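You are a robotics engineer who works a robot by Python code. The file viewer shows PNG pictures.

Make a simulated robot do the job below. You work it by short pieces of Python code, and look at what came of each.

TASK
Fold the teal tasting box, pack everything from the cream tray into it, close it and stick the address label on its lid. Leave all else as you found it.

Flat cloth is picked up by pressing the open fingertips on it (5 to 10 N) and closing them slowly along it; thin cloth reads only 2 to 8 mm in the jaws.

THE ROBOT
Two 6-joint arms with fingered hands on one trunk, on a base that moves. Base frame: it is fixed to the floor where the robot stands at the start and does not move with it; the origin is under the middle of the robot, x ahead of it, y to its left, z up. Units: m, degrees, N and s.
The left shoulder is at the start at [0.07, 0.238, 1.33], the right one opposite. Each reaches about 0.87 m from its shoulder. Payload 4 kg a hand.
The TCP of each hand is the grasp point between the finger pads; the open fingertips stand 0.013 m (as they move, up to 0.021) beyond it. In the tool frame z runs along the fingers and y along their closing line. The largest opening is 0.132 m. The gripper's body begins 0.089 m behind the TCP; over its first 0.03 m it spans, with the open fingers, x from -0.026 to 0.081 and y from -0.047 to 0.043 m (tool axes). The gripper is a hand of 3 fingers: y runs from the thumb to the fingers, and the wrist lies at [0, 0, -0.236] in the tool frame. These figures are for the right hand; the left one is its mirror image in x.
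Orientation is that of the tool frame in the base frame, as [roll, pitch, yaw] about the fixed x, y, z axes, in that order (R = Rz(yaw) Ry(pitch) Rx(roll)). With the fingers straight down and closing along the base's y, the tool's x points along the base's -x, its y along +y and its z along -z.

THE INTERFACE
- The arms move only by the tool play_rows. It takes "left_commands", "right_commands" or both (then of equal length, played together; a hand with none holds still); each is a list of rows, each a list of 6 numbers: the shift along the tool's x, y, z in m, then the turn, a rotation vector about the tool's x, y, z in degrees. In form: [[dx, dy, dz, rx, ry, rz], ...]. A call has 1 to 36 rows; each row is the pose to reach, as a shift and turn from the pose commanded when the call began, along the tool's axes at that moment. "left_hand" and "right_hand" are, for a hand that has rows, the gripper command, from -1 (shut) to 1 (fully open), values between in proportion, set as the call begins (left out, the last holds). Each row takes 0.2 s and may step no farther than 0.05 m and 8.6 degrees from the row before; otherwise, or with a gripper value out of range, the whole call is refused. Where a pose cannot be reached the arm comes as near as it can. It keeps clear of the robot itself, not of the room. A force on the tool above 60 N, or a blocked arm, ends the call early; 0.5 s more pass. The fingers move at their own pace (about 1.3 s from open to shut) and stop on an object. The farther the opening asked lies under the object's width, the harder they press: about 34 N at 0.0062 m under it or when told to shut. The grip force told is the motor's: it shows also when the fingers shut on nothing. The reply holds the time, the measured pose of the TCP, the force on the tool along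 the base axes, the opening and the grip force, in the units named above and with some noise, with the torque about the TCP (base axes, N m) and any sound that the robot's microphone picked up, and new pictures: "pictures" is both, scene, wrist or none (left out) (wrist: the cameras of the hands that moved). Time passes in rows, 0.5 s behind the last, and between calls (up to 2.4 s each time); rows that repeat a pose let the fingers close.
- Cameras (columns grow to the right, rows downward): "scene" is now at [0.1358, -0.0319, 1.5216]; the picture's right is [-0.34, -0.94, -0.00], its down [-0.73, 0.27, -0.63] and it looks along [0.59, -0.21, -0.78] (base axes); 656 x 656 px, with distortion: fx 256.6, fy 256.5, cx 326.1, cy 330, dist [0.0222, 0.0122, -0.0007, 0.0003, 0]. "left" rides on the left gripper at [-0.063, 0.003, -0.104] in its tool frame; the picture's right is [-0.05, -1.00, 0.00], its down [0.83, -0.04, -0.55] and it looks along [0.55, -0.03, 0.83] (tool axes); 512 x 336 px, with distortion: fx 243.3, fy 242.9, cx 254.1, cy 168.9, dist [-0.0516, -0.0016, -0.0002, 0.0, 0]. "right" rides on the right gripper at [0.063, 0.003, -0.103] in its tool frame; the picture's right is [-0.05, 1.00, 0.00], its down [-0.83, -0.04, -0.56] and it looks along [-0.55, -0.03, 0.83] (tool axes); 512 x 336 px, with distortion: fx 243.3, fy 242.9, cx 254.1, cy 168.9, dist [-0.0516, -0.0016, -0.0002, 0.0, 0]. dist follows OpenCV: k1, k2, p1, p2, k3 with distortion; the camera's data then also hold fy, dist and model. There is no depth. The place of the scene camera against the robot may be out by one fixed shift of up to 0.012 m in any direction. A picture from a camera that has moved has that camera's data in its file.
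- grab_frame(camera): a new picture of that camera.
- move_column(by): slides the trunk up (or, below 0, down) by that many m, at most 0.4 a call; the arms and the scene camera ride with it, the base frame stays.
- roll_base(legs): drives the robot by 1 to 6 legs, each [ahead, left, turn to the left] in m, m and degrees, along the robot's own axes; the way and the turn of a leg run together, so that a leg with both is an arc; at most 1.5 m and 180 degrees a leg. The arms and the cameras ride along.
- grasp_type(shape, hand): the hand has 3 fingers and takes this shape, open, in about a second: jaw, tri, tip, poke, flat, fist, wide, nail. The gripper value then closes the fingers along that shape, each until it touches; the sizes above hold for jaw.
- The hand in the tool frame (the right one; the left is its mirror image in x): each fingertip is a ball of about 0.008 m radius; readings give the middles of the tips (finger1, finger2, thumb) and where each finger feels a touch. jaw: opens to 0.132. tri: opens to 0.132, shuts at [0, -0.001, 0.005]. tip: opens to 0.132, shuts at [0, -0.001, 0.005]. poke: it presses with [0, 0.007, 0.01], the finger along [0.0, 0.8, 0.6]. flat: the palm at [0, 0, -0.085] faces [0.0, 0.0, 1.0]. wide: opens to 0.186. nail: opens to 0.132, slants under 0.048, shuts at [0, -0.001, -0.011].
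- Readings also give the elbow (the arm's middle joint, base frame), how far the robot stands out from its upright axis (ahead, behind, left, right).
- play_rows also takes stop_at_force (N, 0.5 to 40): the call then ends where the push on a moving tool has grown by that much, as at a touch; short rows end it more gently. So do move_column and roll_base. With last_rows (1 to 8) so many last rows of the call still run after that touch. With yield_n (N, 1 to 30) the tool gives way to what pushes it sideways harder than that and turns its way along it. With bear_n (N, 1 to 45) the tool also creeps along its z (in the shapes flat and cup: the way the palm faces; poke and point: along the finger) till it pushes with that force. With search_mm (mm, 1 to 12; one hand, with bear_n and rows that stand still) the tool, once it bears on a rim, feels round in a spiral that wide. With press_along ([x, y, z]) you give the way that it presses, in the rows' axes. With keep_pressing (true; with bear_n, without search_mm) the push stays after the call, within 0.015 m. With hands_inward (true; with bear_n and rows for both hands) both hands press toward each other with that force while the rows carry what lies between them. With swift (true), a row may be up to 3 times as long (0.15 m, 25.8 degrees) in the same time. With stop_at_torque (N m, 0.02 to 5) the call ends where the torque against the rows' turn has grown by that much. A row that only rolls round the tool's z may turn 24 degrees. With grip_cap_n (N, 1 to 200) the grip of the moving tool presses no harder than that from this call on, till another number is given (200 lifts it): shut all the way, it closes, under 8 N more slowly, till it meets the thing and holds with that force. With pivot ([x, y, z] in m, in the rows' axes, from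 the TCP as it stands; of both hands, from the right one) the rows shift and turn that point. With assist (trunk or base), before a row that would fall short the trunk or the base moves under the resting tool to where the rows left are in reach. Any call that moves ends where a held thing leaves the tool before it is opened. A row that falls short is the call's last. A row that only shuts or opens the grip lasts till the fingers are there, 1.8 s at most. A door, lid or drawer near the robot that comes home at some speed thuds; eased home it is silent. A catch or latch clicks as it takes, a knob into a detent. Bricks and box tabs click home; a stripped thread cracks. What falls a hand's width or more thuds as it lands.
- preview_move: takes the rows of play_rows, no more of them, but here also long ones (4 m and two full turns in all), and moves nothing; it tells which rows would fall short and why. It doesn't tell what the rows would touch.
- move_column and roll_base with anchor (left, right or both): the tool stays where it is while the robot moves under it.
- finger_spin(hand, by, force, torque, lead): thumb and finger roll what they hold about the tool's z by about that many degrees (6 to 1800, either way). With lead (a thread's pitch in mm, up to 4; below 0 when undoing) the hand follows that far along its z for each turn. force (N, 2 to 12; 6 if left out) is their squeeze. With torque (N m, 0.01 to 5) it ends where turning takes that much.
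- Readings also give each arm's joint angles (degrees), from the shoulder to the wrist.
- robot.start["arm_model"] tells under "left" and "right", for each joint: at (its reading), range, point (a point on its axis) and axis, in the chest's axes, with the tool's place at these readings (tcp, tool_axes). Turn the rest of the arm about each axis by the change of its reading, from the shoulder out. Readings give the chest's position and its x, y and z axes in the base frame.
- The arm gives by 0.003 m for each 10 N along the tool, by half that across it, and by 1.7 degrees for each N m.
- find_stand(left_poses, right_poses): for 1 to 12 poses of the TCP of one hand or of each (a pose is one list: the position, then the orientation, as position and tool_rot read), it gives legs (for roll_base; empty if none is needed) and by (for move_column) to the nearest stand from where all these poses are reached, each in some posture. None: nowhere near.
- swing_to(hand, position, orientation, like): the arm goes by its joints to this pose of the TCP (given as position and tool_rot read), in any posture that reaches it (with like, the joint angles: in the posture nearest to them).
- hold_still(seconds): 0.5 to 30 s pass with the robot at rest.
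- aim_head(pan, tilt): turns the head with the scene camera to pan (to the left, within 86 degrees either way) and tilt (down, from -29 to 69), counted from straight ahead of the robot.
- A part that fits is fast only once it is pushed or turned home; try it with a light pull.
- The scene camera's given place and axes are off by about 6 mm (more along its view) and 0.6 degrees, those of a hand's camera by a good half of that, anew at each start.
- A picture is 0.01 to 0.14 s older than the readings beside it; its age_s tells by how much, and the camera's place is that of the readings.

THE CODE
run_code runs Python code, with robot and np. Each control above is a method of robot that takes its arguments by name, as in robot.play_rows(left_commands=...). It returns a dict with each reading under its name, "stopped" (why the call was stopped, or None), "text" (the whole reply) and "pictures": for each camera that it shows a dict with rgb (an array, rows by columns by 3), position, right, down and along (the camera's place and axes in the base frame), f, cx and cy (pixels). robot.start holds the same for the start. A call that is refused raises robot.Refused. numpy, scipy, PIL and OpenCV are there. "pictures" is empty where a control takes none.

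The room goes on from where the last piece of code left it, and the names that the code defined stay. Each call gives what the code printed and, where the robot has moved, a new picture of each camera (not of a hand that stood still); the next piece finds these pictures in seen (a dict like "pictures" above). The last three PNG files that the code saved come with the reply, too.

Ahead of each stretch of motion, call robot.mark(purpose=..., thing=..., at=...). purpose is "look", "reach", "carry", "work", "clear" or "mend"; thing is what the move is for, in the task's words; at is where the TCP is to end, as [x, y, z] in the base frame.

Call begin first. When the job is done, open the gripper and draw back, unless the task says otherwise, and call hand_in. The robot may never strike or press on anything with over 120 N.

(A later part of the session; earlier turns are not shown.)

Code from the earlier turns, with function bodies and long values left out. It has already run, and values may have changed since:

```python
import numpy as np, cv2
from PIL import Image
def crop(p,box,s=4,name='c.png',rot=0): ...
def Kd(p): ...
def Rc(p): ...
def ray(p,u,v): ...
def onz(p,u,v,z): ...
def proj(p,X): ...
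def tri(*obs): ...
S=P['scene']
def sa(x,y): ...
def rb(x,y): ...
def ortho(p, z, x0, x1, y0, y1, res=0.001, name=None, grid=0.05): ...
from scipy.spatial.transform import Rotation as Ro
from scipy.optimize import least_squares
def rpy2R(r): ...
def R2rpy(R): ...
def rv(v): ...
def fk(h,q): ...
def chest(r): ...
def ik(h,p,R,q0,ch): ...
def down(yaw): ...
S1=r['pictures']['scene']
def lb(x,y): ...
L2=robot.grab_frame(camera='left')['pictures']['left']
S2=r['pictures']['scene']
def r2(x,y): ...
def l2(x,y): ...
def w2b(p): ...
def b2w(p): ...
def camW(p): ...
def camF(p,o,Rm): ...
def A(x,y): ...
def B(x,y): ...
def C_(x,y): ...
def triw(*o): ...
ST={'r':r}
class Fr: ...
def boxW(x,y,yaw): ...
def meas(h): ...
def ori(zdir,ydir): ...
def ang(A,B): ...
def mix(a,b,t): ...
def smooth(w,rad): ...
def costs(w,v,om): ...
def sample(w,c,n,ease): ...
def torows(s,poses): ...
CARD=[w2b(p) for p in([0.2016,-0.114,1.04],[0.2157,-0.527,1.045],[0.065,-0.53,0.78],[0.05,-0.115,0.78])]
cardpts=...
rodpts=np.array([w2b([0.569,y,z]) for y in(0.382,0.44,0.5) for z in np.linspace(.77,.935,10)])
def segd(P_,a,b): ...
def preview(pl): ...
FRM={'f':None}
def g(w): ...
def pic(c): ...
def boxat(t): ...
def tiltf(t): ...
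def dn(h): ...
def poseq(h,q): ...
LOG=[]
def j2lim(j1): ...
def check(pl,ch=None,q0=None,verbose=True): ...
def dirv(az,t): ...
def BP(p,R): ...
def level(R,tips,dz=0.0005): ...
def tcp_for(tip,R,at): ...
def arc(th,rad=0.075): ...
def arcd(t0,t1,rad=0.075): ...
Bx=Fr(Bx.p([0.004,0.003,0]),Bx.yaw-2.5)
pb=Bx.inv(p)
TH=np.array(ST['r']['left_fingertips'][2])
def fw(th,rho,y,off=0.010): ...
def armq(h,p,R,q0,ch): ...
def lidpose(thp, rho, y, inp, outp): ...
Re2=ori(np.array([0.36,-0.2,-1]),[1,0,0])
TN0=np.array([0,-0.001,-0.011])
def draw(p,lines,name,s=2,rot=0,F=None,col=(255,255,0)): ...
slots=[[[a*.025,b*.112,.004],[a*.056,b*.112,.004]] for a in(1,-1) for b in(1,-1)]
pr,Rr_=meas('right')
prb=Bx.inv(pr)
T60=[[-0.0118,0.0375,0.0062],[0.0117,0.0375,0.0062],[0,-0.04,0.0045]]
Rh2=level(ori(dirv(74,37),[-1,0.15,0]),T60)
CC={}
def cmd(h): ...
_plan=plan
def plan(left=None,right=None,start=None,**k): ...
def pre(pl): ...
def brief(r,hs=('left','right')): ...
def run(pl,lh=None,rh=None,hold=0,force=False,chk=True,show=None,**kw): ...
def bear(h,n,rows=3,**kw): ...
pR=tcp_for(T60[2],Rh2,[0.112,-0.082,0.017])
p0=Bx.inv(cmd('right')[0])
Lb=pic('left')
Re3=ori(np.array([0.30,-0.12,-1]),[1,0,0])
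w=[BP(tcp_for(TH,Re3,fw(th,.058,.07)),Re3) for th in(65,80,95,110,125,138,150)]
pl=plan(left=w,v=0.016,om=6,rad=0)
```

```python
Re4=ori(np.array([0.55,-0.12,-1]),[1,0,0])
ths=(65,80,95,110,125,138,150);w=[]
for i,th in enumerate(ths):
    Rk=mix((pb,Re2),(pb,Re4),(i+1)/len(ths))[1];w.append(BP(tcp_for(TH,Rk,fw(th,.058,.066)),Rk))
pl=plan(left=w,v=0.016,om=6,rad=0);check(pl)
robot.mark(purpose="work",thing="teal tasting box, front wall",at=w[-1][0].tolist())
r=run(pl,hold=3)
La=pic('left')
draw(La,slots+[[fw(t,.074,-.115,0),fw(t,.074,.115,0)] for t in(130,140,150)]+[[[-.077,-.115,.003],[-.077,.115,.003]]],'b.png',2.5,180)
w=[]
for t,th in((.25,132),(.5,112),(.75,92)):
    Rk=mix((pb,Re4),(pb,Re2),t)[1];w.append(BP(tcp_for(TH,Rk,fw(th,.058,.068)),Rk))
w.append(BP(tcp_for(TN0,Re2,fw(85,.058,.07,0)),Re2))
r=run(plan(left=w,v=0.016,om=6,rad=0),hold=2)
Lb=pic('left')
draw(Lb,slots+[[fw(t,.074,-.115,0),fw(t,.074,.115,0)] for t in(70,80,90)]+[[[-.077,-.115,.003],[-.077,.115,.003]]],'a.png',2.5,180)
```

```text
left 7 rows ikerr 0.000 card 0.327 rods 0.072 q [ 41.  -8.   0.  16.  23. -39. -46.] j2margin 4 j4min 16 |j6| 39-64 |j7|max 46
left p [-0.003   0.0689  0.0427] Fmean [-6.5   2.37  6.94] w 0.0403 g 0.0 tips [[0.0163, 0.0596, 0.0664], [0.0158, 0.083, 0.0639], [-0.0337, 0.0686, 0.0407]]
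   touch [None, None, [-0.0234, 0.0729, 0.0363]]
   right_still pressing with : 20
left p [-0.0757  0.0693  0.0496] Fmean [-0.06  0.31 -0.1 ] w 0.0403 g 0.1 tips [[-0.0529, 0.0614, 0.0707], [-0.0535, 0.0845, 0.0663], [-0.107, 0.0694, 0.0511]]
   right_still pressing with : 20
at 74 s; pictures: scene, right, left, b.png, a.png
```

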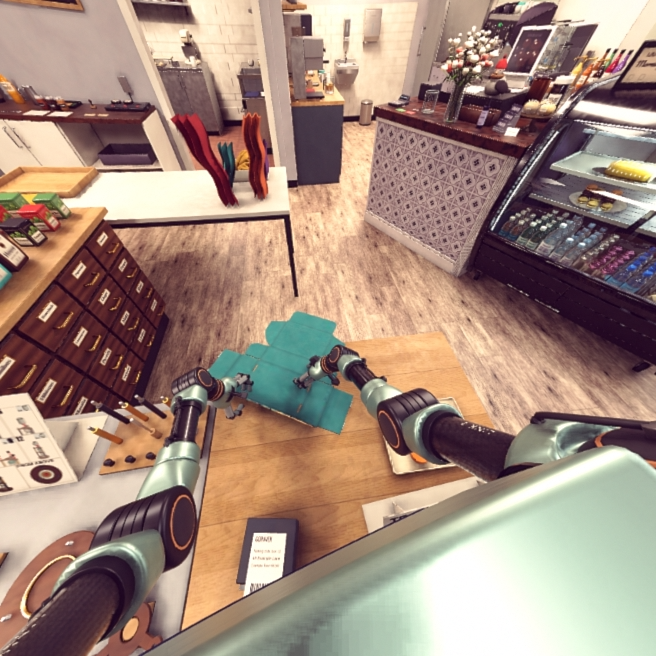

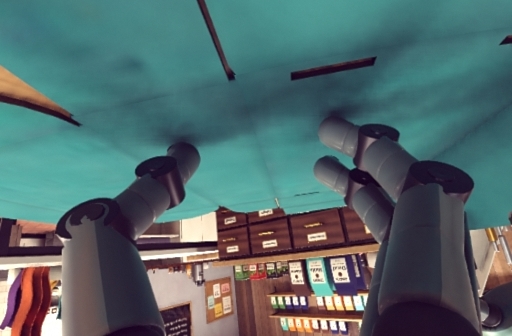

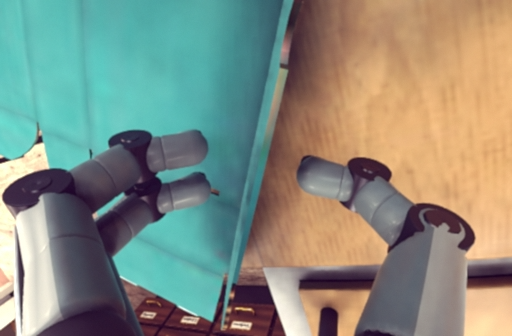

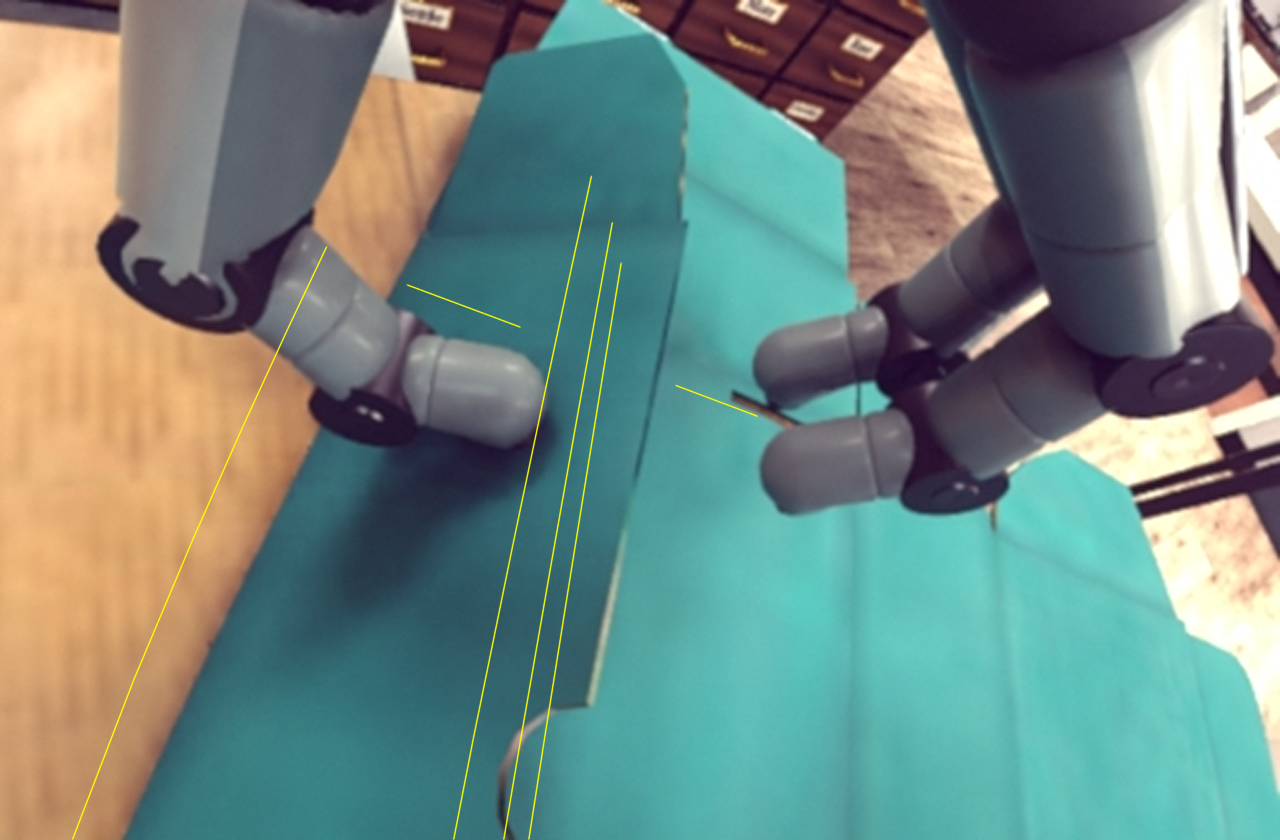

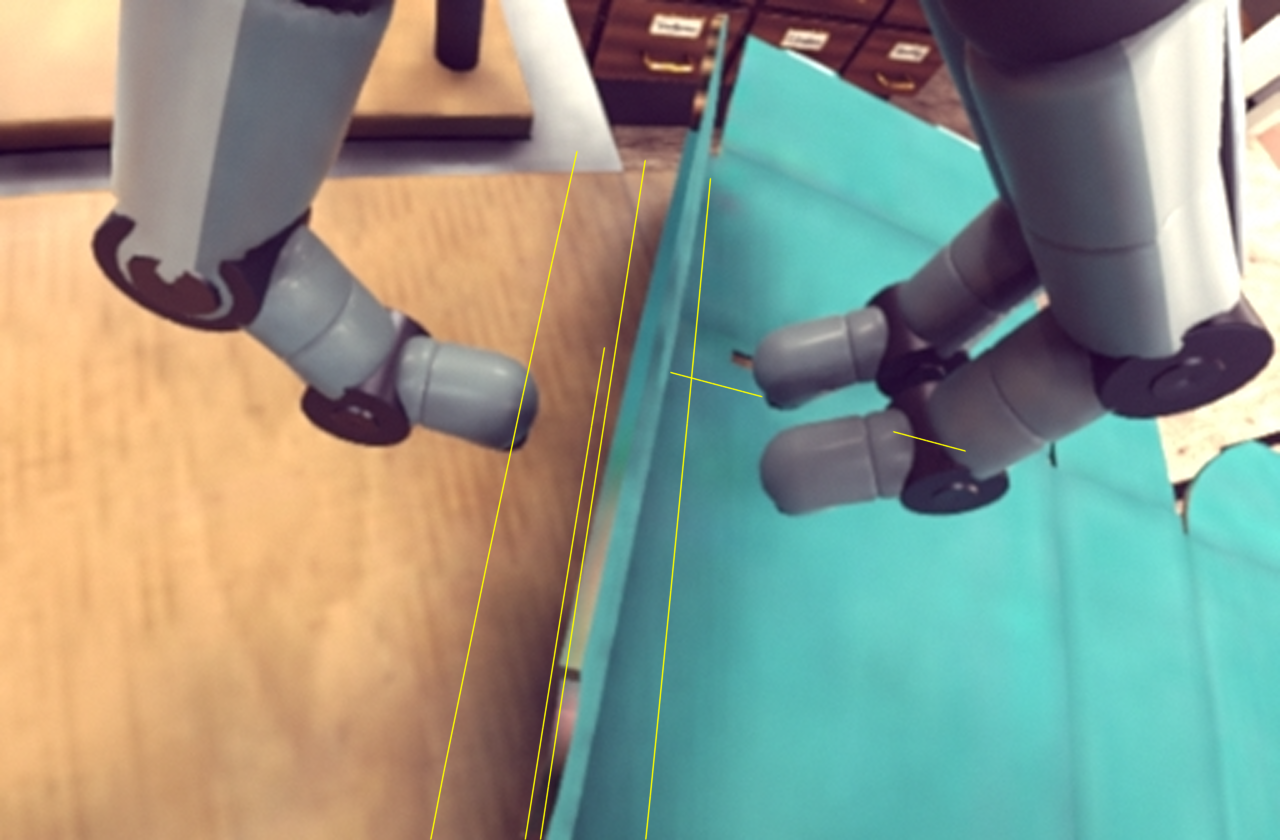

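```python
def T_(R=np.eye(3),t=(0,0,0)):
    M=np.eye(4);M[:3,:3]=R;M[:3,3]=t;return M
def hinge(par,o,az,a):
    # child frame: x away from crease, y along crease, z inner normal
    return par@T_(rv([0,0,az]),o)@T_(rv([0,-a,0]))
ANG=dict(fw=79,bw=0,lid=0,tuck=0,wL=0,wR=0,eFL=0,eFR=0,eBL=0,eBR=0,oL=0,sL=0,iL=0,oR=0,sR=0,iR=0)
def panels(A):
    b=T_(t=(0,0,0.003));Pn={}
    Pn['base']=(b,[(-.076,-.119),(-.076,.119),(.076,.119),(.076,-.119)])
    f=hinge(b,(-.076,0,0),180,A['fw']);k=hinge(b,(.076,0,0),0,A['bw'])
    Pn['fw']=(f,[(0,-.115),(.074,-.115),(.074,-.011),(.064,0),(.074,.011),(.074,.115),(0,.115)]);Pn['bw']=(k,[(0,-.115),(.074,-.115),(.074,.115),(0,.115)])
    for nm,par,s in(('eFL',f,-1),('eFR',f,1),('eBL',k,1),('eBR',k,-1)):
        Pn[nm]=(hinge(par,(0,s*.115,0),90*s,A[nm]),[(a,-s*h) for a,h in((0,.004),(.073,.004),(.073,.056),(.048,.069),(0,.072))])
    l=hinge(k,(.074,0,0),0,A['lid']);Pn['lid']=(l,[(0,-.107),(.148,-.107),(.148,.107),(0,.107)])
    Pn['tuck']=(hinge(l,(.148,0,0),0,A['tuck']),[(0,-.103),(.053,-.103),(.064,-.098),(.068,-.086),(.068,.086),(.064,.098),(.053,.103),(0,.103)])
    for n,s in(('L',1),('R',-1)):
        Pn['w'+n]=(hinge(l,(0,s*.107,0),90*s,A['w'+n]),[(a,-s*h) for a,h in((0,.002),(.015,.005),(.035,.021),(.055,.048),(.064,.07),(.064,.118),(0,.142))])
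        o=hinge(b,(0,s*.119,0),90*s,A['o'+n]);Pn['o'+n]=(o,[(0,-.078),(.074,-.078),(.074,.078),(0,.078)])
        sp=hinge(o,(.074,0,0),0,A['s'+n]);Pn['s'+n]=(sp,[(0,-.073),(.007,-.073),(.007,.073),(0,.073)])
        Pn['i'+n]=(hinge(sp,(.007,0,0),0,A['i'+n]),[(0,-.073),(.071,-.070),(.071,.070),(0,.073)])
    return Pn
def PT(nm,u,v,w=0,A=None): return (panels(A or ANG)[nm][0]@np.array([u,v,w,1]))[:3]
def wire(A=None,only=None):
    out=[]
    for nm,(M,pl_) in panels(A or ANG).items():
        if only and nm not in only: continue
        out.append([(M@np.array([u,v,0,1]))[:3] for u,v in pl_+pl_[:1]])
    return out+slots
def fit(obs,free=(),pose=True,F=None,A=None,apply=True):
    # obs: (picture,(u,v),panel,(a,b[,c]))
    F=F or FRM['f'];A=dict(A or ANG)
    def un(x):
        F2=Fr(F.p([x[0],x[1],0]),F.yaw+x[2]*100) if pose else F;A2=dict(A)
        for i,k in enumerate(free): A2[k]=A[k]+x[3+i]*100
        return F2,A2
    def f(x):
        F2,A2=un(x);return np.r_[np.concatenate([proj(p,F2.p(PT(nm,*ab,A=A2)))[0]-np.array(uv) for p,uv,nm,ab in obs]),x*0.05]
    s=least_squares(f,np.zeros(3+len(free)));F2,A2=un(s.x)
    print('shift',s.x[:2],'dyaw %.1f'%(s.x[2]*100),{k:round(A2[k],1) for k in free},'res px',np.abs(s.fun[:2*len(obs)]).reshape(-1,2).max(1).round(1),'W',b2w(F2.o)[:2],round(F2.yaw+9,1))
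    if apply: FRM['f']=F2;ANG.update({k:A2[k] for k in free})
    return F2
def un180(x,y,s): return (512-x/s-.5,336-y/s-.5)
Rb_=pic('right');Sb=pic('scene')
fit([(Lb,un180(733,352,2.5),'base',(-.056,.112,.001)),(Lb,un180(560,668,2.5),'fw',(.074,-.011,-.001)),(Lb,un180(692,128,2.5),'fw',(.074,-.115,-.001)),
     (Lb,un180(749,37,2.5),'iL',(.071,.070)),(Lb,un180(1053,463,2.5),'base',(.077,.116)),(Lb,un180(1185,530,2.5),'bw',(.074,.107)),
     (Rb_,(291,77),'base',(.056,-.112,.001)),(Rb_,(375,62),'base',(.025,-.112,.001)),(Rb_,(231,77),'base',(.077,-.116)),(Rb_,(80,124),'bw',(.074,-.108))],free=('fw',))
draw(Lb,wire(),'a.png',2,180);draw(Rb_,wire(),'b.png',2,180)
```

```text
shift [0.0084 0.0078] dyaw -5.0 {'fw': np.float64(72.9)} res px [1.9 2.8 0.6 1.3 3.8 3.4 1.6 2.  1.3 3. ] W [0.6193 0.1317] -29.9
at 74 s; pictures: a.png, b.png
```

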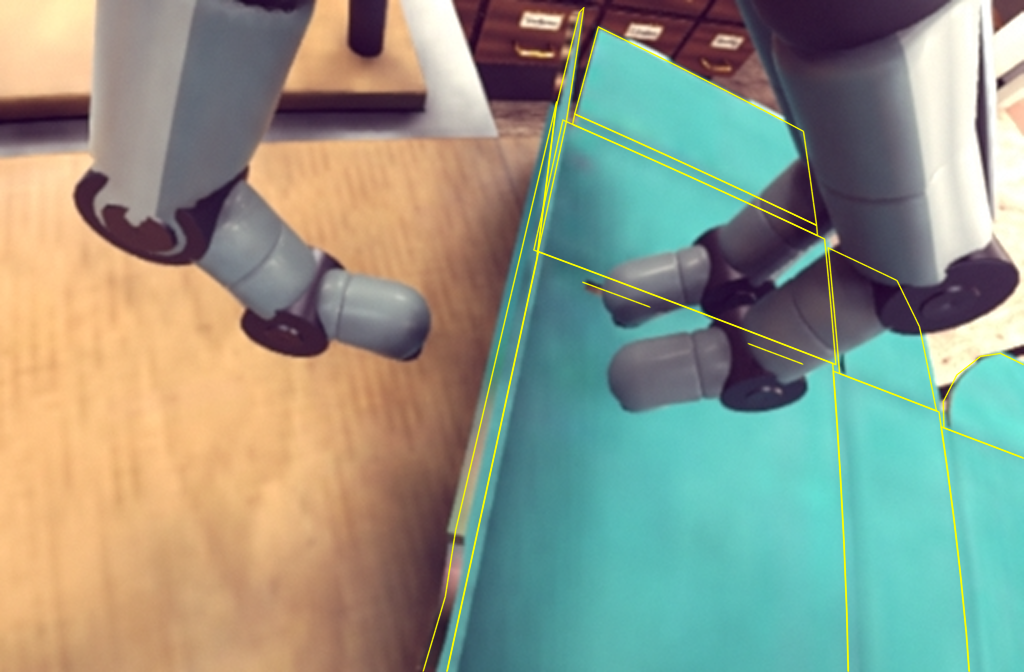

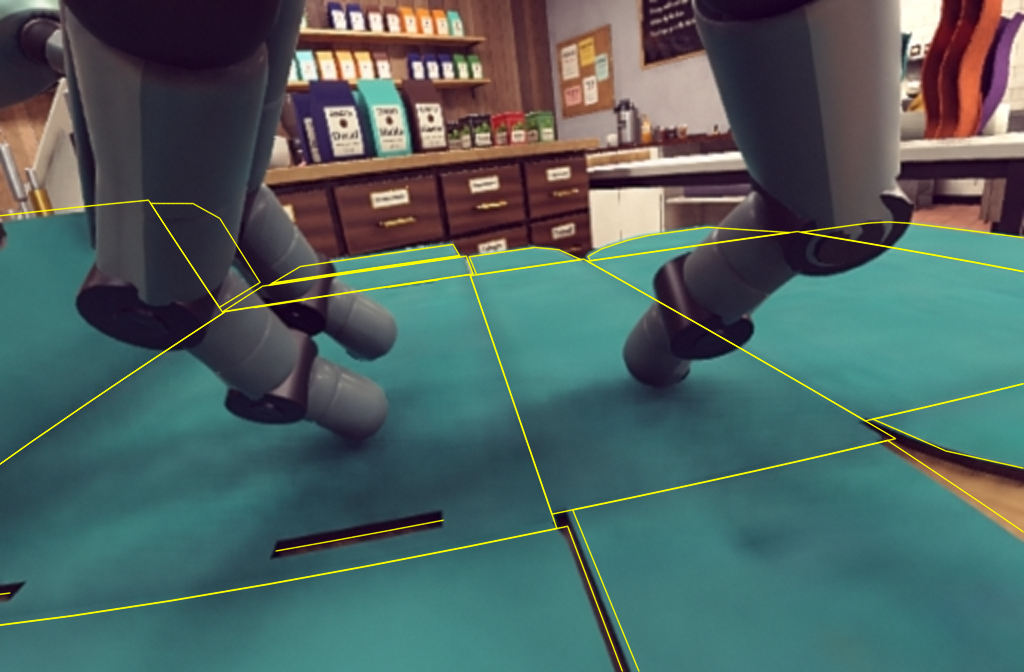

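```python
def armdraw(p,name,s=3,box=(150,330,600,656)):
    im=cv2.resize(p['rgb'],None,fx=s,fy=s,interpolation=cv2.INTER_CUBIC);c,C=chest(ST['r'])
    for h in('left','right'):
        a,b,pts=fk(h,ST['r'][h+'_joint angles']);pts=pts@C.T+c
        for X,rr in((pts[3],.055),(pts[3]*.67+pts[5]*.33,.04),(pts[3]*.33+pts[5]*.67,.04),(pts[5],.04)):
            d=X-p['position'];e1=np.cross(d,[0,0,1]);e1/=np.linalg.norm(e1);e2=np.cross(d,e1);e2/=np.linalg.norm(e2)
            uv=proj(p,np.array([X+rr*(np.cos(t)*e1+np.sin(t)*e2) for t in np.linspace(0,6.3,40)]))
            cv2.polylines(im,[np.round((uv+.5)*s).astype(np.int32)],True,(255,255,0),1)
    uv=proj(p,np.array(CARD));cv2.polylines(im,[np.round((uv+.5)*s).astype(np.int32)],True,(255,0,0),1)
    Image.fromarray(im).crop([v*s for v in box]).save(name)
armdraw(Sb,'a.png',box=(100,330,560,656))
```

```text
at 74 s; pictures: a.png
```

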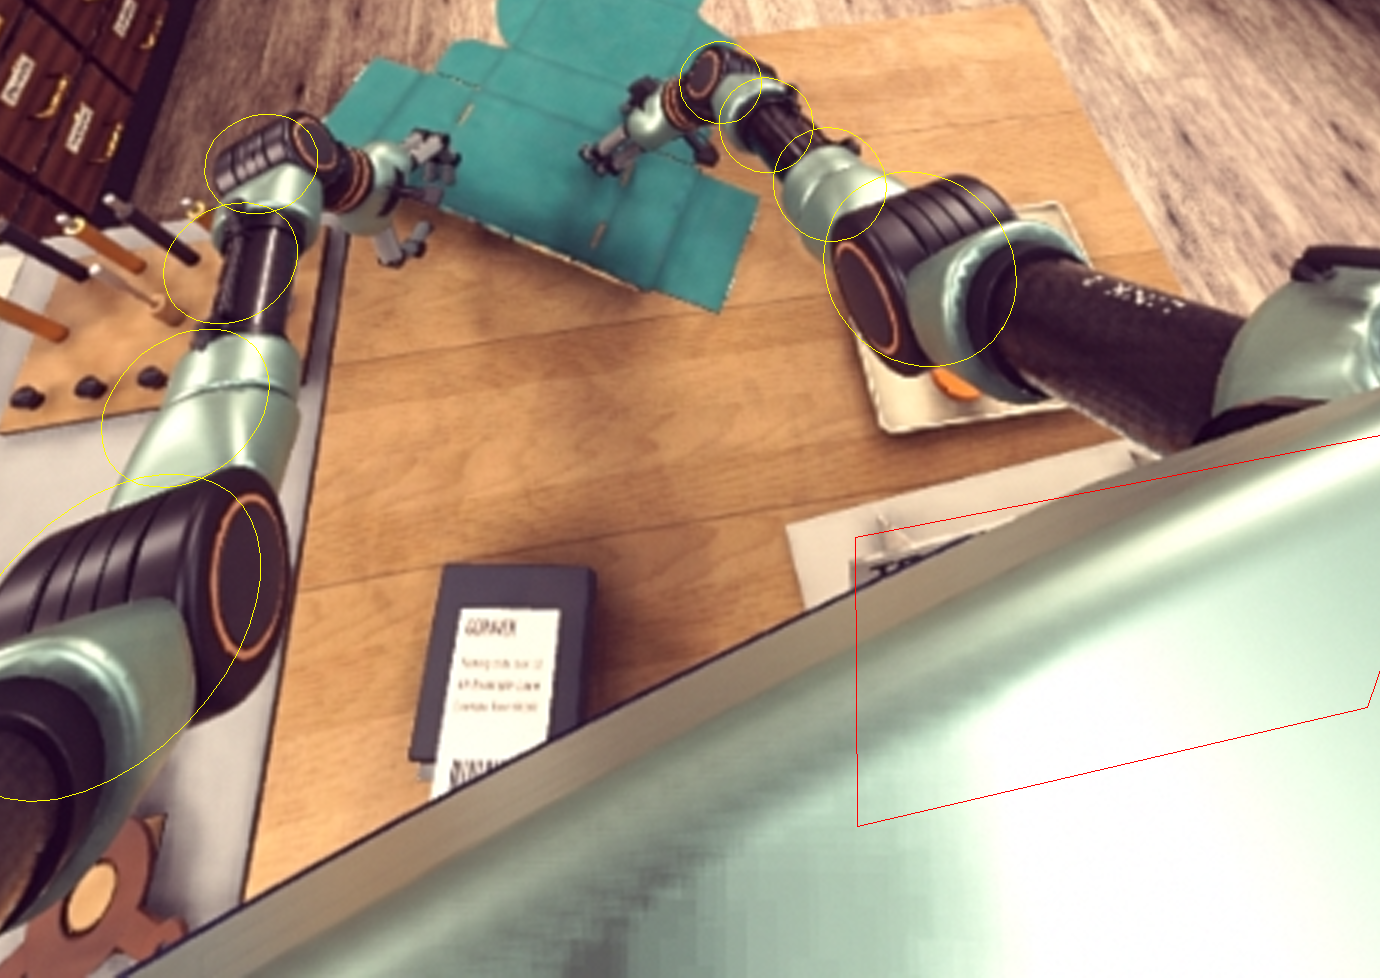

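```python
print(triw((S,*sa(670,272)),(S1,306,296),(S2,351,484),(Sb,383.2,516.5)), triw((S1,306,296),(S2,351,484),(Sb,383.2,516.5)))
def capsules(h,p,R,pts):
    cam=p+R@np.array([.068 if h=='right' else -.068,0,-.11]);m=pts[3]*.58+pts[5]*.42
    return [(pts[1],pts[3],.05),(pts[3],m,.043),(m,pts[5],.035),(pts[5],p-R[:,2]*.11,.048),(p-R[:,2]*.11,p,.04),(cam,cam+[0,0,1e-3],.028)]
def armq(h,p,R,q0,ch):
    q,e,pts=ik(h,p,R,q0,ch);segs=capsules(h,p,R,pts)
    return q,e,min(segd(cardpts,a,b)-rr for a,b,rr in segs),min(segd(rodpts,a,b)-rr for a,b,rr in segs),q[1]-j2lim(q[0])
def check(pl,ch=None,q0=None,verbose=True):
    ch=ch or chest(ST['r']);res={}
    for h,ps in pl.items():
        q=(q0 or {}).get(h,ST['r'][h+'_joint angles']);em=0;cm=9;rm=9;js=[]
        for p,R in ps:
            q,e,cd,rd,_=armq(h,p,R,q,ch);em=max(em,e);js.append(q);cm=min(cm,cd);rm=min(rm,rd)
        js=np.array(js);res[h]=q;res[h+'_card']=cm;res[h+'_rod']=rm
        if verbose: print(h,len(ps),'rows ikerr %.3f card %.3f rods %.3f'%(em,cm,rm),'q',q.round(0),'j2margin %.0f j4min %.0f |j5|max %.0f |j6| %.0f-%.0f |j7|max %.0f'%((js[:,1]-j2lim(js[:,0])).min(),js[:,3].min(),abs(js[:,4]).max(),abs(js[:,5]).min(),abs(js[:,5]).max(),abs(js[:,6]).max()))
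    return res
def lidpose(th,lab,inp,outp,u=0.04,y=-0.125):
    t=np.radians(th);l=np.radians(lab);uu=np.array([np.cos(l),0,np.sin(l)]);ni=np.array([-np.sin(l),0,np.cos(l)])
    a,b=np.radians(inp),np.radians(outp)
    wd=np.cos(b)*(np.cos(a)*np.array([0,-1.,0])+np.sin(a)*uu)+np.sin(b)*ni
    return np.array([0.076+.074*np.cos(t),y,0.003+.074*np.sin(t)])+u*uu+ni*0.018*np.sin(b),ori(-wd,-ni)
SW=((12,18,5,33),(35,45,8,28),(60,72,12,16),(85,95,16,0),(110,106,20,-12),(132,112,22,-20))
c,C=chest(ST['r'])
for (xc,yc,yw) in((0.49,0.09,-30),(0.51,0.09,-30),(0.51,0.09,-25)):
  F=boxW(xc,yc,yw)
  for dz in(0.015,0.03):
    ch=(c+[0,0,dz],C);print('box',xc,yc,yw,'dz',dz)
    check({'right':[(F.p(p),F.R@R) for p,R in[lidpose(*s) for s in SW]]},ch=ch,q0={'right':[20,0,0,40,110,-40,10]})
    Rl=ori(np.array([0.33,-0.3,-1]),[1,0,0])
    check({'left':[(F.p([-0.028,0.065,0.005]),F.R@Rl)]},ch=ch)
```

```text
(array([ 0.1958, -0.1112,  1.0381]), [0.0037, 0.0018, 0.0067, 0.0058]) (array([ 0.1961, -0.11  ,  1.0407]), [0.0005, 0.0063, 0.0059])
box 0.49 0.09 -30 dz 0.015
right 6 rows ikerr 0.000 card -0.015 rods 0.388 q [-16.   8.   0.  82.  81. -55. -26.] j2margin 18 j4min 52 |j5|max 114 |j6| 33-55 |j7|max 55
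left 1 rows ikerr 0.000 card 0.317 rods 0.127 q [ 20.  -8.   0.  44.  18. -62. -45.] j2margin 1 j4min 44 |j5|max 18 |j6| 62-62 |j7|max 45
box 0.49 0.09 -30 dz 0.03
right 6 rows ikerr 0.000 card -0.005 rods 0.388 q [-15.   8.   0.  78.  83. -55. -30.] j2margin 17 j4min 46 |j5|max 117 |j6| 34-55 |j7|max 48
left 1 rows ikerr 0.000 card 0.330 rods 0.127 q [ 23.  -8.   0.  36.  19. -57. -47.] j2margin 2 j4min 36 |j5|max 19 |j6| 57-57 |j7|max 47
box 0.51 0.09 -30 dz 0.015
right 6 rows ikerr 0.000 card -0.005 rods 0.383 q [-13.   9.   0.  79.  81. -56. -26.] j2margin 18 j4min 47 |j5|max 113 |j6| 34-56 |j7|max 53
left 1 rows ikerr 0.000 card 0.330 rods 0.117 q [ 26.  -8.   0.  34.  19. -58. -46.] j2margin 3 j4min 34 |j5|max 19 |j6| 58-58 |j7|max 46
box 0.51 0.09 -30 dz 0.03
right 6 rows ikerr 0.000 card 0.006 rods 0.383 q [-11.   8.   0.  75.  83. -55. -29.] j2margin 18 j4min 38 |j5|max 116 |j6| 34-55 |j7|max 46
left 1 rows ikerr 0.000 card 0.353 rods 0.117 q [ 32.  -8.   0.  20.  22. -51. -49.] j2margin 5 j4min 20 |j5|max 22 |j6| 51-51 |j7|max 49
box 0.51 0.09 -25 dz 0.015
right 6 rows ikerr 0.000 card 0.011 rods 0.384 q [ -8.  10.   0.  75.  82. -61. -28.] j2margin 20 j4min 34 |j5|max 111 |j6| 39-61 |j7|max 46
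left 1 rows ikerr 0.000 card 0.319 rods 0.125 q [ 22.  -9.   0.  41.  18. -59. -40.] j2margin 1 j4min 41 |j5|max 18 |j6| 59-59 |j7|max 40
box 0.51 0.09 -25 dz 0.03
right 6 rows ikerr 0.000 card 0.022 rods 0.384 q [ -7.  10.   0.  70.  83. -61. -31.] j2margin 19 j4min 17 |j5|max 113 |j6| 40-61 |j7|max 33
left 1 rows ikerr 0.000 card 0.333 rods 0.125 q [ 25.  -8.   0.  33.  20. -54. -42.] j2margin 3 j4min 33 |j5|max 20 |j6| 54-54 |j7|max 42
at 74 s; pictures: none, as the robot has not moved
```

```python
CARD[0]=w2b([0.198,-0.111,1.039]);CARD[1]=w2b([0.211,-0.527,1.041])
cardpts=np.array([CARD[0]*(1-a)*(1-b)+CARD[1]*a*(1-b)+CARD[2]*a*b+CARD[3]*(1-a)*b for a in np.linspace(0,1,40) for b in np.linspace(0,1,15)])
SW=((12,18,-12,33),(35,45,0,24),(60,72,15,6),(85,97,30,-12),(110,110,38,-26),(132,115,42,-35))
for (xc,yc,yw) in((0.50,0.088,-25),(0.50,0.088,-20),(0.52,0.088,-20),(0.50,0.088,-15)):
  F=boxW(xc,yc,yw)
  for dz in(0.025,0.04):
    ch=(c+[0,0,dz],C);print('box',xc,yc,yw,'dz',dz);q=[20,0,0,40,110,-40,10];o=[]
    for s in SW:
        p,R=lidpose(*s,y=-0.11);q,e,cd,rd,jm=armq('right',F.p(p),F.R@R,q,ch);o.append('%.3f/j4 %.0f%s'%(cd,q[3],' ERR' if e>.002 else ''))
    print('  ',o,q.round(0))
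    check({'left':[(F.p([-0.028,0.07,0.005]),F.R@Rl)]},ch=ch)
```

```text
box 0.5 0.088 -25 dz 0.025
   ['0.065/j4 40', '0.046/j4 45', '0.054/j4 50', '0.047/j4 72', '0.046/j4 82', '0.045/j4 82'] [ -3.   4.   0.  82.  48. -75.   1.]
left 1 rows ikerr 0.000 card 0.322 rods 0.127 q [ 21.  -8.   0.  40.  19. -57. -41.] j2margin 2 j4min 40 |j5|max 19 |j6| 57-57 |j7|max 41
box 0.5 0.088 -25 dz 0.04
   ['0.094/j4 29', '0.069/j4 36', '0.073/j4 43', '0.061/j4 68', '0.058/j4 78', '0.058/j4 78'] [ -2.   4.   0.  78.  48. -73.  -1.]
left 1 rows ikerr 0.000 card 0.338 rods 0.127 q [ 25.  -8.   0.  30.  21. -52. -44.] j2margin 3 j4min 30 |j5|max 21 |j6| 52-52 |j7|max 44
box 0.5 0.088 -20 dz 0.025
   ['0.106/j4 26', '0.080/j4 34', '0.084/j4 40', '0.061/j4 66', '0.054/j4 77', '0.053/j4 77'] [  2.   5.   0.  77.  48. -78.  -3.]
left 1 rows ikerr 0.000 card 0.313 rods 0.137 q [ 17.  -9.   0.  46.  17. -57. -36.] j2margin 1 j4min 46 |j5|max 17 |j6| 57-57 |j7|max 36
box 0.5 0.088 -20 dz 0.04
   ['0.147/j4 11 ERR', '0.127/j4 14', '0.114/j4 29', '0.078/j4 61', '0.069/j4 73', '0.068/j4 73'] [  3.   5.   0.  73.  49. -76.  -6.]
left 1 rows ikerr 0.000 card 0.325 rods 0.137 q [ 20.  -8.   0.  38.  19. -53. -38.] j2margin 1 j4min 38 |j5|max 19 |j6| 53-53 |j7|max 38
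box 0.52 0.088 -20 dz 0.025
   ['0.153/j4 11 ERR', '0.118/j4 21', '0.111/j4 30', '0.070/j4 61', '0.059/j4 72', '0.057/j4 73'] [  5.   5.   0.  73.  49. -78.  -4.]
left 1 rows ikerr 0.000 card 0.324 rods 0.126 q [ 23.  -8.   0.  37.  18. -54. -37.] j2margin 2 j4min 37 |j5|max 18 |j6| 54-54 |j7|max 37
box 0.52 0.088 -20 dz 0.04
   ['0.158/j4 11 ERR', '0.146/j4 11 ERR', '0.164/j4 11 ERR', '0.089/j4 55', '0.075/j4 68', '0.073/j4 69'] [  6.   5.   0.  69.  49. -76.  -7.]
left 1 rows ikerr 0.000 card 0.342 rods 0.126 q [ 28.  -8.   0.  26.  21. -48. -39.] j2margin 3 j4min 26 |j5|max 21 |j6| 48-48 |j7|max 39
box 0.5 0.088 -15 dz 0.025
   ['0.157/j4 11 ERR', '0.147/j4 11', '0.137/j4 21', '0.076/j4 58', '0.061/j4 71', '0.058/j4 72'] [  6.   5.   0.  72.  48. -81.  -8.]
left 1 rows ikerr 0.000 card 0.306 rods 0.148 q [ 14.  -9.   0.  51.  16. -56. -31.] j2margin 0 j4min 51 |j5|max 16 |j6| 56-56 |j7|max 31
box 0.5 0.088 -15 dz 0.04
   ['0.161/j4 11 ERR', '0.151/j4 11 ERR', '0.169/j4 11 ERR', '0.095/j4 53', '0.077/j4 67', '0.075/j4 68'] [  7.   5.   0.  68.  48. -79. -10.]
left 1 rows ikerr 0.000 card 0.315 rods 0.148 q [ 16.  -9.   0.  44.  17. -52. -32.] j2margin 1 j4min 44 |j5|max 17 |j6| 52-52 |j7|max 32
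at 74 s; pictures: none, as the robot has not moved
```

```python
Bx=FRM['f']
Rp=ori(np.array([0.29,-0.26,-1]),[1,0,0.29])
pp=tcp_for(TN0,Rp,PT('fw',.055,-.065,A=dict(ANG,fw=75)))
robot.mark(purpose="reach",thing="teal tasting box, front wall",at=Bx.p(pp).tolist())
r=run(plan(left=[BP(pp,Rp)],v=0.01,om=5))
r=run({'left':[cmd('left')]*2},lh=-1,grip_cap_n=22)
def between(Fa,Fb,t): return Fr(Fa.o+(Fb.o-Fa.o)*t,Fa.yaw+(Fb.yaw-Fa.yaw)*t)
Fm=boxW(0.60,0.088,-30);Fm2=boxW(0.54,0.086,-29);B2=boxW(0.50,0.088,-25)
ol2=np.vstack([np.linspace([-.078,.119],[-.078,.193],8),np.linspace([-.073,.2],[-.071,.272],8),np.linspace([-.071,.276],[.071,.276],15)])
for Fa,Fb in((Bx,Fm),(Fm,Fm2),(Fm2,B2)):
  for t in(0.33,.66,1):
    F=between(Fa,Fb,t);Lp=np.array([b2w(F.p([a,b,0])) for a,b in ol2]);Rq=np.array([b2w(F.p([a,-b,0])) for a,b in ol2])
    print('rod %.3f'%(np.linalg.norm(Lp[:,:2]-[0.569,0.382],axis=1).min()-.007),'tray %.3f'%np.hypot(np.maximum(Rq[:,0]-0.493,0),np.maximum(Rq[:,1]+0.203,0)).min(),end=' | ')
Lb=pic('left');draw(Lb,wire(),'a.png',2,180)
```

```text
left p [-0.0873  0.062   0.045 ] F [0.3 0.5 0.2] w 0.0403 g 0.1 tips [[-0.0641, 0.053, 0.0652], [-0.0631, 0.0759, 0.06], [-0.1183, 0.0647, 0.048]]
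   right_still pressing with : 20
left p [-0.0865  0.0616  0.0466] Fmean [ 0.33 -0.03  0.08] w 0.0 g 21.6 tips [[-0.086, 0.0522, 0.0603], [-0.0839, 0.0759, 0.0559], [-0.0999, 0.0647, 0.0552]]
   touch [[-0.0901, 0.0525, 0.0553], [-0.0892, 0.0756, 0.0511], [-0.094, 0.0645, 0.0581]]
   right_still pressing with : 20
rod 0.086 tray 0.062 | rod 0.092 tray 0.046 | rod 0.095 tray 0.030 | rod 0.077 tray 0.020 | rod 0.059 tray 0.014 | rod 0.040 tray 0.013 | rod 0.022 tray 0.012 | rod 0.009 tray 0.011 | rod 0.013 tray 0.011 |
at 78 s; pictures: scene, left, a.png
```

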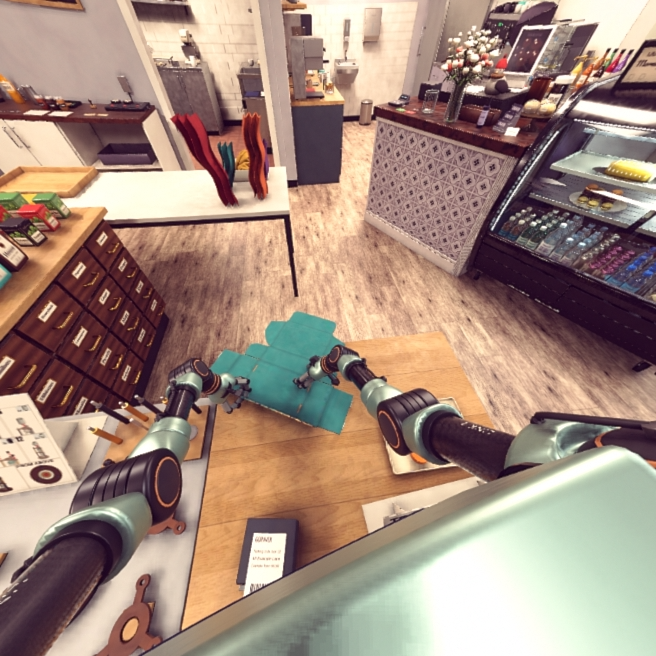

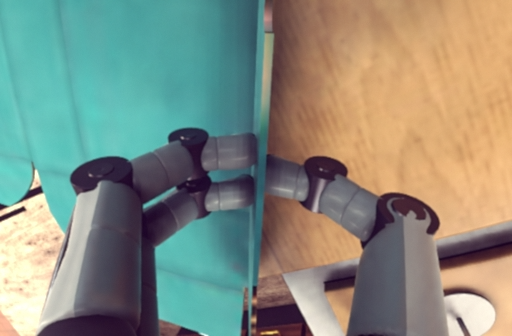

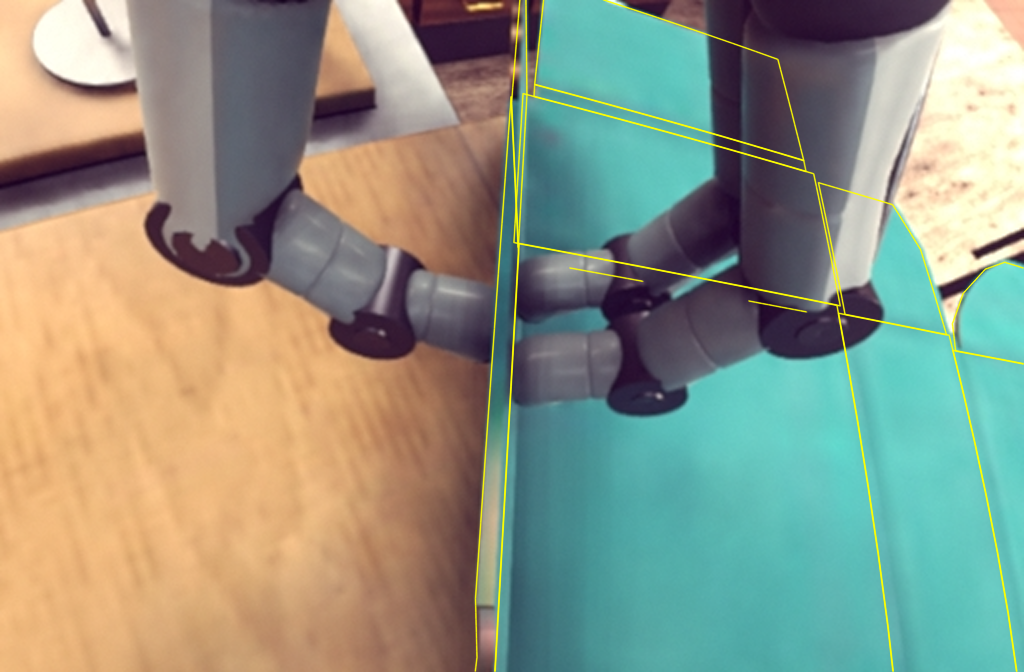

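```python
print('rod',b2w(onz(L2,*A(485,256),0.769)))
Fm=boxW(0.595,0.088,-32);Fm2=boxW(0.525,0.08,-34);B2=boxW(0.495,0.088,-26)
for Fa,Fb in((Fm,Fm2),(Fm2,B2)):
  for t in(0.25,.5,.75,1):
    F=between(Fa,Fb,t);Lp=np.array([b2w(F.p([a,b,0])) for a,b in ol2]);Rq=np.array([b2w(F.p([a,-b,0])) for a,b in ol2])
    print('rod %.3f'%(np.linalg.norm(Lp[:,:2]-[0.569,0.382],axis=1).min()-.007),'tray %.3f'%np.hypot(np.maximum(Rq[:,0]-0.493,0),np.maximum(Rq[:,1]+0.203,0)).min(),end=' | ')
print()
p,R=cmd('left');hp=Bx.inv(p);hR=Bx.R.T@R
pr,Rr_=cmd('right');prb=Bx.inv(pr)
pg,Rg=lidpose(12,18,-12,33,y=-0.11);print(pg,Rg)
Rg=ori(Rg[:,2],[0,0,-1]);ppre=np.array([0.182,-0.215,0.085])
robot.mark(purpose="carry",thing="teal tasting box",at=B2.p(hp).tolist())
r=run(plan(right=[BP(prb+[0,-0.01,0.035],Bx.R.T@Rr_)],v=0.02),rh=g(0.066))
pl=plan(left=[(F.p(hp+[0,0,0.001]),F.R@hR) for F in(Fm,Fm2,B2)],right=[(Fm2.p([0.13,-0.19,0.13]),mix((pr,Rr_),(pr,B2.R@Rg),.55)[1]),(B2.p(ppre+[0,0,.02]),B2.R@Rg)],v=0.03,rad=0.03)
check(pl);print(pre(pl))
```

```text
rod [0.5704 0.3944 0.769 ]
rod 0.087 tray 0.018 | rod 0.076 tray 0.017 | rod 0.065 tray 0.016 | rod 0.054 tray 0.014 | rod 0.038 tray 0.013 | rod 0.022 tray 0.012 | rod 0.012 tray 0.012 | rod 0.014 tray 0.012 | 
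[ 0.1834 -0.11    0.0401] [[ 0.9303  0.1515  0.3341]
 [-0.2079 -0.5327  0.8203]
 [ 0.3023 -0.8326 -0.4641]]
right p [ 0.072  -0.0883  0.0469] F [ 0.7  0.1 -0.7] w 0.0654 g 0.1 tips [[0.0298, -0.0904, 0.0396], [0.0346, -0.0718, 0.0541], [0.1132, -0.0908, 0.0394]]
left 14 rows ikerr 0.000 card 0.293 rods 0.064 q [  2.  -9.   0.  80.  12. -78. -42.] j2margin 1 j4min 33 |j5|max 19 |j6| 66-79 |j7|max 49
right 14 rows ikerr 0.090 card 0.013 rods 0.339 q [-16.  24.   0.  82. -80.  31. -90.] j2margin 8 j4min 58 |j5|max 85 |j6| 24-54 |j7|max 172
['right hand would fall short: row 7, 8, 9, 10, 11, 12, 13, 14 (row 7: joint 6 at its end (1 is at the shoulder); short by 0.015 m and 4.0 degrees; another posture of the arm reaches the last pose; with assist the robot looks for a place from which the rows are in reach)']
at 80 s; pictures: scene, right
```

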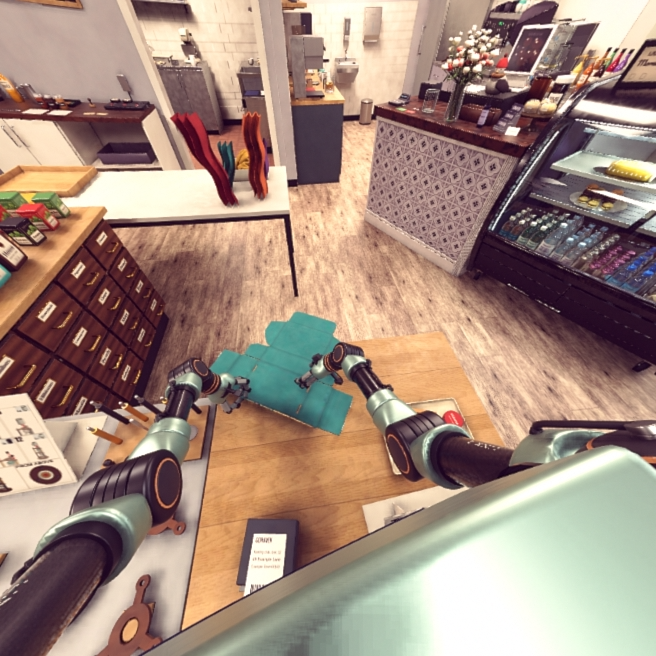

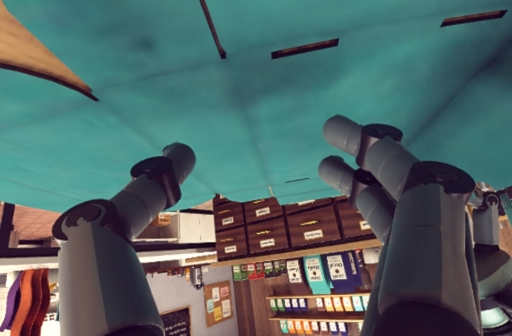

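```python
def rollpath(a,b,extra,n=8,via=None):
    # from pose a to pose b; the roll about the tool's z goes 'extra' degrees further than the short way
    Rz=a[1].T@b[1][:,2];sw=np.cross([0,0,1],Rz);s=np.linalg.norm(sw);sw=sw/(s+1e-12)*np.degrees(np.arctan2(s,Rz[2]))
    tw=np.degrees(Ro.from_matrix((a[1]@rv(sw)).T@b[1]).as_rotvec()[2])+extra;out=[]
    for t in np.linspace(0,1,n+1)[1:]:
        p=a[0]+(b[0]-a[0])*t if via is None else (1-t)**2*a[0]+2*t*(1-t)*via+t*t*b[0]
        out.append((p,a[1]@rv(sw*t)@rv([0,0,tw*t])))
    print('twist',round(tw));return out
c,C=chest(ST['r'])
ppre=np.array([0.195,-0.205,0.10])
for ex_ in(360,-360):
    w=rollpath(cmd('right'),(B2.p(ppre),B2.R@Rg),ex_,12,via=Fm2.p([0.15,-0.14,0.17]))
    pl=plan(left=[(F.p(hp+[0,0,0.001]),F.R@hR) for F in(Fm,Fm2,B2)],right=w,v=0.03,om=18,rad=0)
    check(pl);check(pl,ch=(c+[0,0,.025],C))
```

```text
twist 273
left 17 rows ikerr 0.000 card 0.293 rods 0.063 q [  2.  -9.   0.  80.  12. -78. -42.] j2margin 1 j4min 32 |j5|max 19 |j6| 66-79 |j7|max 49
right 17 rows ikerr 0.000 card 0.016 rods 0.337 q [-12.  23.   0.  78.  99. -32.  90.] j2margin 8 j4min 56 |j5|max 99 |j6| 32-55 |j7|max 137
left 17 rows ikerr 0.070 card 0.322 rods 0.064 q [ 43.  -5.   0.   2.  26. -57. -55.] j2margin 9 j4min 2 |j5|max 26 |j6| 49-57 |j7|max 59
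right 17 rows ikerr 0.000 card 0.031 rods 0.337 q [-10.  21.   0.  71. 104. -33.  82.] j2margin 8 j4min 47 |j5|max 104 |j6| 33-51 |j7|max 142
twist -447
left 26 rows ikerr 0.000 card 0.293 rods 0.062 q [  2.  -9.   0.  80.  12. -78. -42.] j2margin 1 j4min 32 |j5|max 19 |j6| 66-79 |j7|max 49
right 26 rows ikerr 0.346 card 0.027 rods 0.334 q [ -65.  147.    0.  117. -164.   31. -172.] j2margin -5 j4min 55 |j5|max 164 |j6| 1-56 |j7|max 172
left 26 rows ikerr 0.070 card 0.322 rods 0.063 q [ 43.  -5.   0.   2.  26. -57. -55.] j2margin 9 j4min 2 |j5|max 26 |j6| 49-57 |j7|max 59
right 26 rows ikerr 0.355 card 0.048 rods 0.334 q [ -66.  147.    0.  116. -164.   29. -172.] j2margin -3 j4min 45 |j5|max 164 |j6| 0-52 |j7|max 172
at 80 s; pictures: none, as the robot has not moved
```

```python
Rg1=ori(dirv(80,48),[0,0,-1]);ppre=np.array([0.20,-0.195,0.115])
w=rollpath(cmd('right'),(B2.p(ppre),B2.R@Rg1),360,12,via=Fm2.p([0.16,-0.14,0.17]))
pl=plan(left=[(F.p(hp+[0,0,0.001]),F.R@hR) for F in(Fm,Fm2,B2)],right=w,v=0.03,om=18,rad=0.02)
check(pl)
FRM['f']=B2
r=run(pl,swift=True,hold=1)
r=robot.move_column(by=0.025,anchor='left');ST['r']=r;brief(r)
Lb=pic('left');Rb_=pic('right');Sb=pic('scene');draw(Lb,wire(),'a.png',2,180);draw(Rb_,wire(),'b.png',2,180)
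draw(Sb,wire(),'c.png',4);Image.open('c.png').crop((600,1250,1900,2100)).save('c.png')
```

```text
twist 266
left 16 rows ikerr 0.000 card 0.293 rods 0.064 q [  2.  -9.   0.  80.  12. -78. -42.] j2margin 1 j4min 32 |j5|max 19 |j6| 66-79 |j7|max 49
right 16 rows ikerr 0.000 card 0.032 rods 0.338 q [ -6.  26.   0.  83.  70. -49. 114.] j2margin 8 j4min 56 |j5|max 70 |j6| 49-61 |j7|max 136
Traceback (most recent call last):
  File "code51", line 7, in <module>
    r=run(pl,swift=True,hold=1)
  File "code42", line 25, in run
    if bad and not force: raise RuntimeError(str(bad))
                          ^^^^^^^^^^^^^^^^^^^^^^^^^^^^
RuntimeError: ['right hand would fall short: row 11, 12, 13, 14, 15, 16 (row 11: joint 6 at its end (1 is at the shoulder); short by 0.005 m and 135.0 degrees; another posture of the arm reaches the last pose; with assist the robot looks for a place from which the rows are in reach)']
at 80 s; pictures: scene
```

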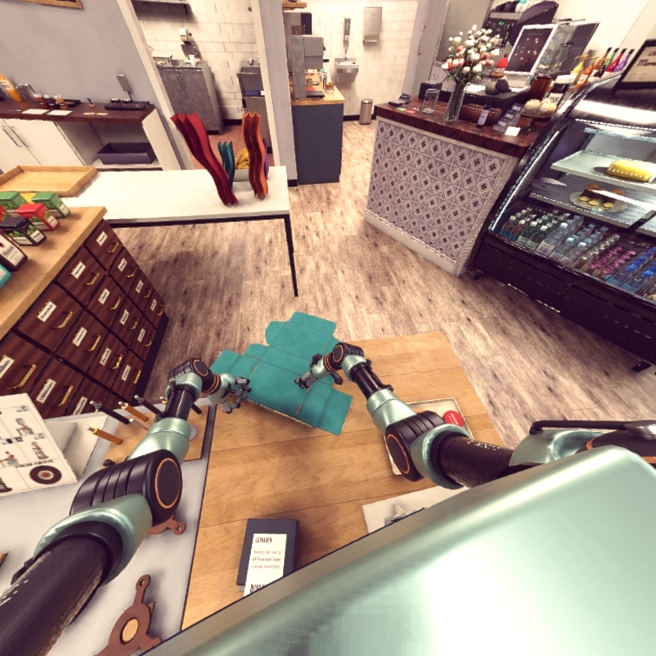

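```python
def torows(s,poses):
    out=[];prev=np.zeros(3)
    for p,R in poses:
        v=np.degrees(Ro.from_matrix(s[1].T@R).as_rotvec());n=np.linalg.norm(v)
        if n>1e-6:
            alt=v*(1-360/n)
            if np.linalg.norm(alt-prev)<np.linalg.norm(v-prev): v=alt
        prev=v;out.append(list(map(float,np.r_[s[1].T@(p-s[0]),v])))
    return out
r=run(pl,swift=True,hold=1)
r=robot.move_column(by=0.025,anchor='left');ST['r']=r;brief(r)
def views(sc=True,l=True,rr=True,A=None,only=None,box=(150,300,475,515)):
    global Lb,Rb_,Sb
    Lb=pic('left');Rb_=pic('right');Sb=pic('scene');W_=wire(A,only)
    if l: draw(Lb,W_,'a.png',2,180)
    if rr: draw(Rb_,W_,'b.png',2,180)
    if sc: draw(Sb,W_,'c.png',4);Image.open('c.png').crop([4*v for v in box]).save('c.png')
views()
```

```text
left p [-0.0856  0.0615  0.0471] F [-0.1 -1.1 -0.1] w 0.0 g 21.8 tips [[-0.0858, 0.0526, 0.0619], [-0.083, 0.0758, 0.0563], [-0.099, 0.0647, 0.0557]]
   touch [[-0.0898, 0.0535, 0.0572], [-0.0883, 0.0768, 0.0518], [-0.0924, 0.0633, 0.0561]]
right p [ 0.1988 -0.1954  0.1138] F [ 0.3  1.  -0.2] w 0.0652 g 0.1 tips [[0.2066, -0.2205, 0.0799], [0.183, -0.2157, 0.0812], [0.2048, -0.1652, 0.1423]]
left p [-0.0856  0.0618  0.0468] F [-0.1  0.2 -0.8] w 0.0 g 22.5 tips [[-0.0858, 0.0529, 0.0616], [-0.0829, 0.0761, 0.056], [-0.099, 0.065, 0.0554]]
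   touch [[-0.09, 0.0543, 0.0578], [-0.0878, 0.0764, 0.0527], [-0.0921, 0.0632, 0.0552]]
right p [ 0.1995 -0.1946  0.1405] F [-0.1  0.4  0.2] w 0.0652 g 0.1 tips [[0.2073, -0.2198, 0.1066], [0.1837, -0.215, 0.1079], [0.2055, -0.1645, 0.169]]
at 85 s; pictures: scene, right, left, a.png, b.png, c.png
```

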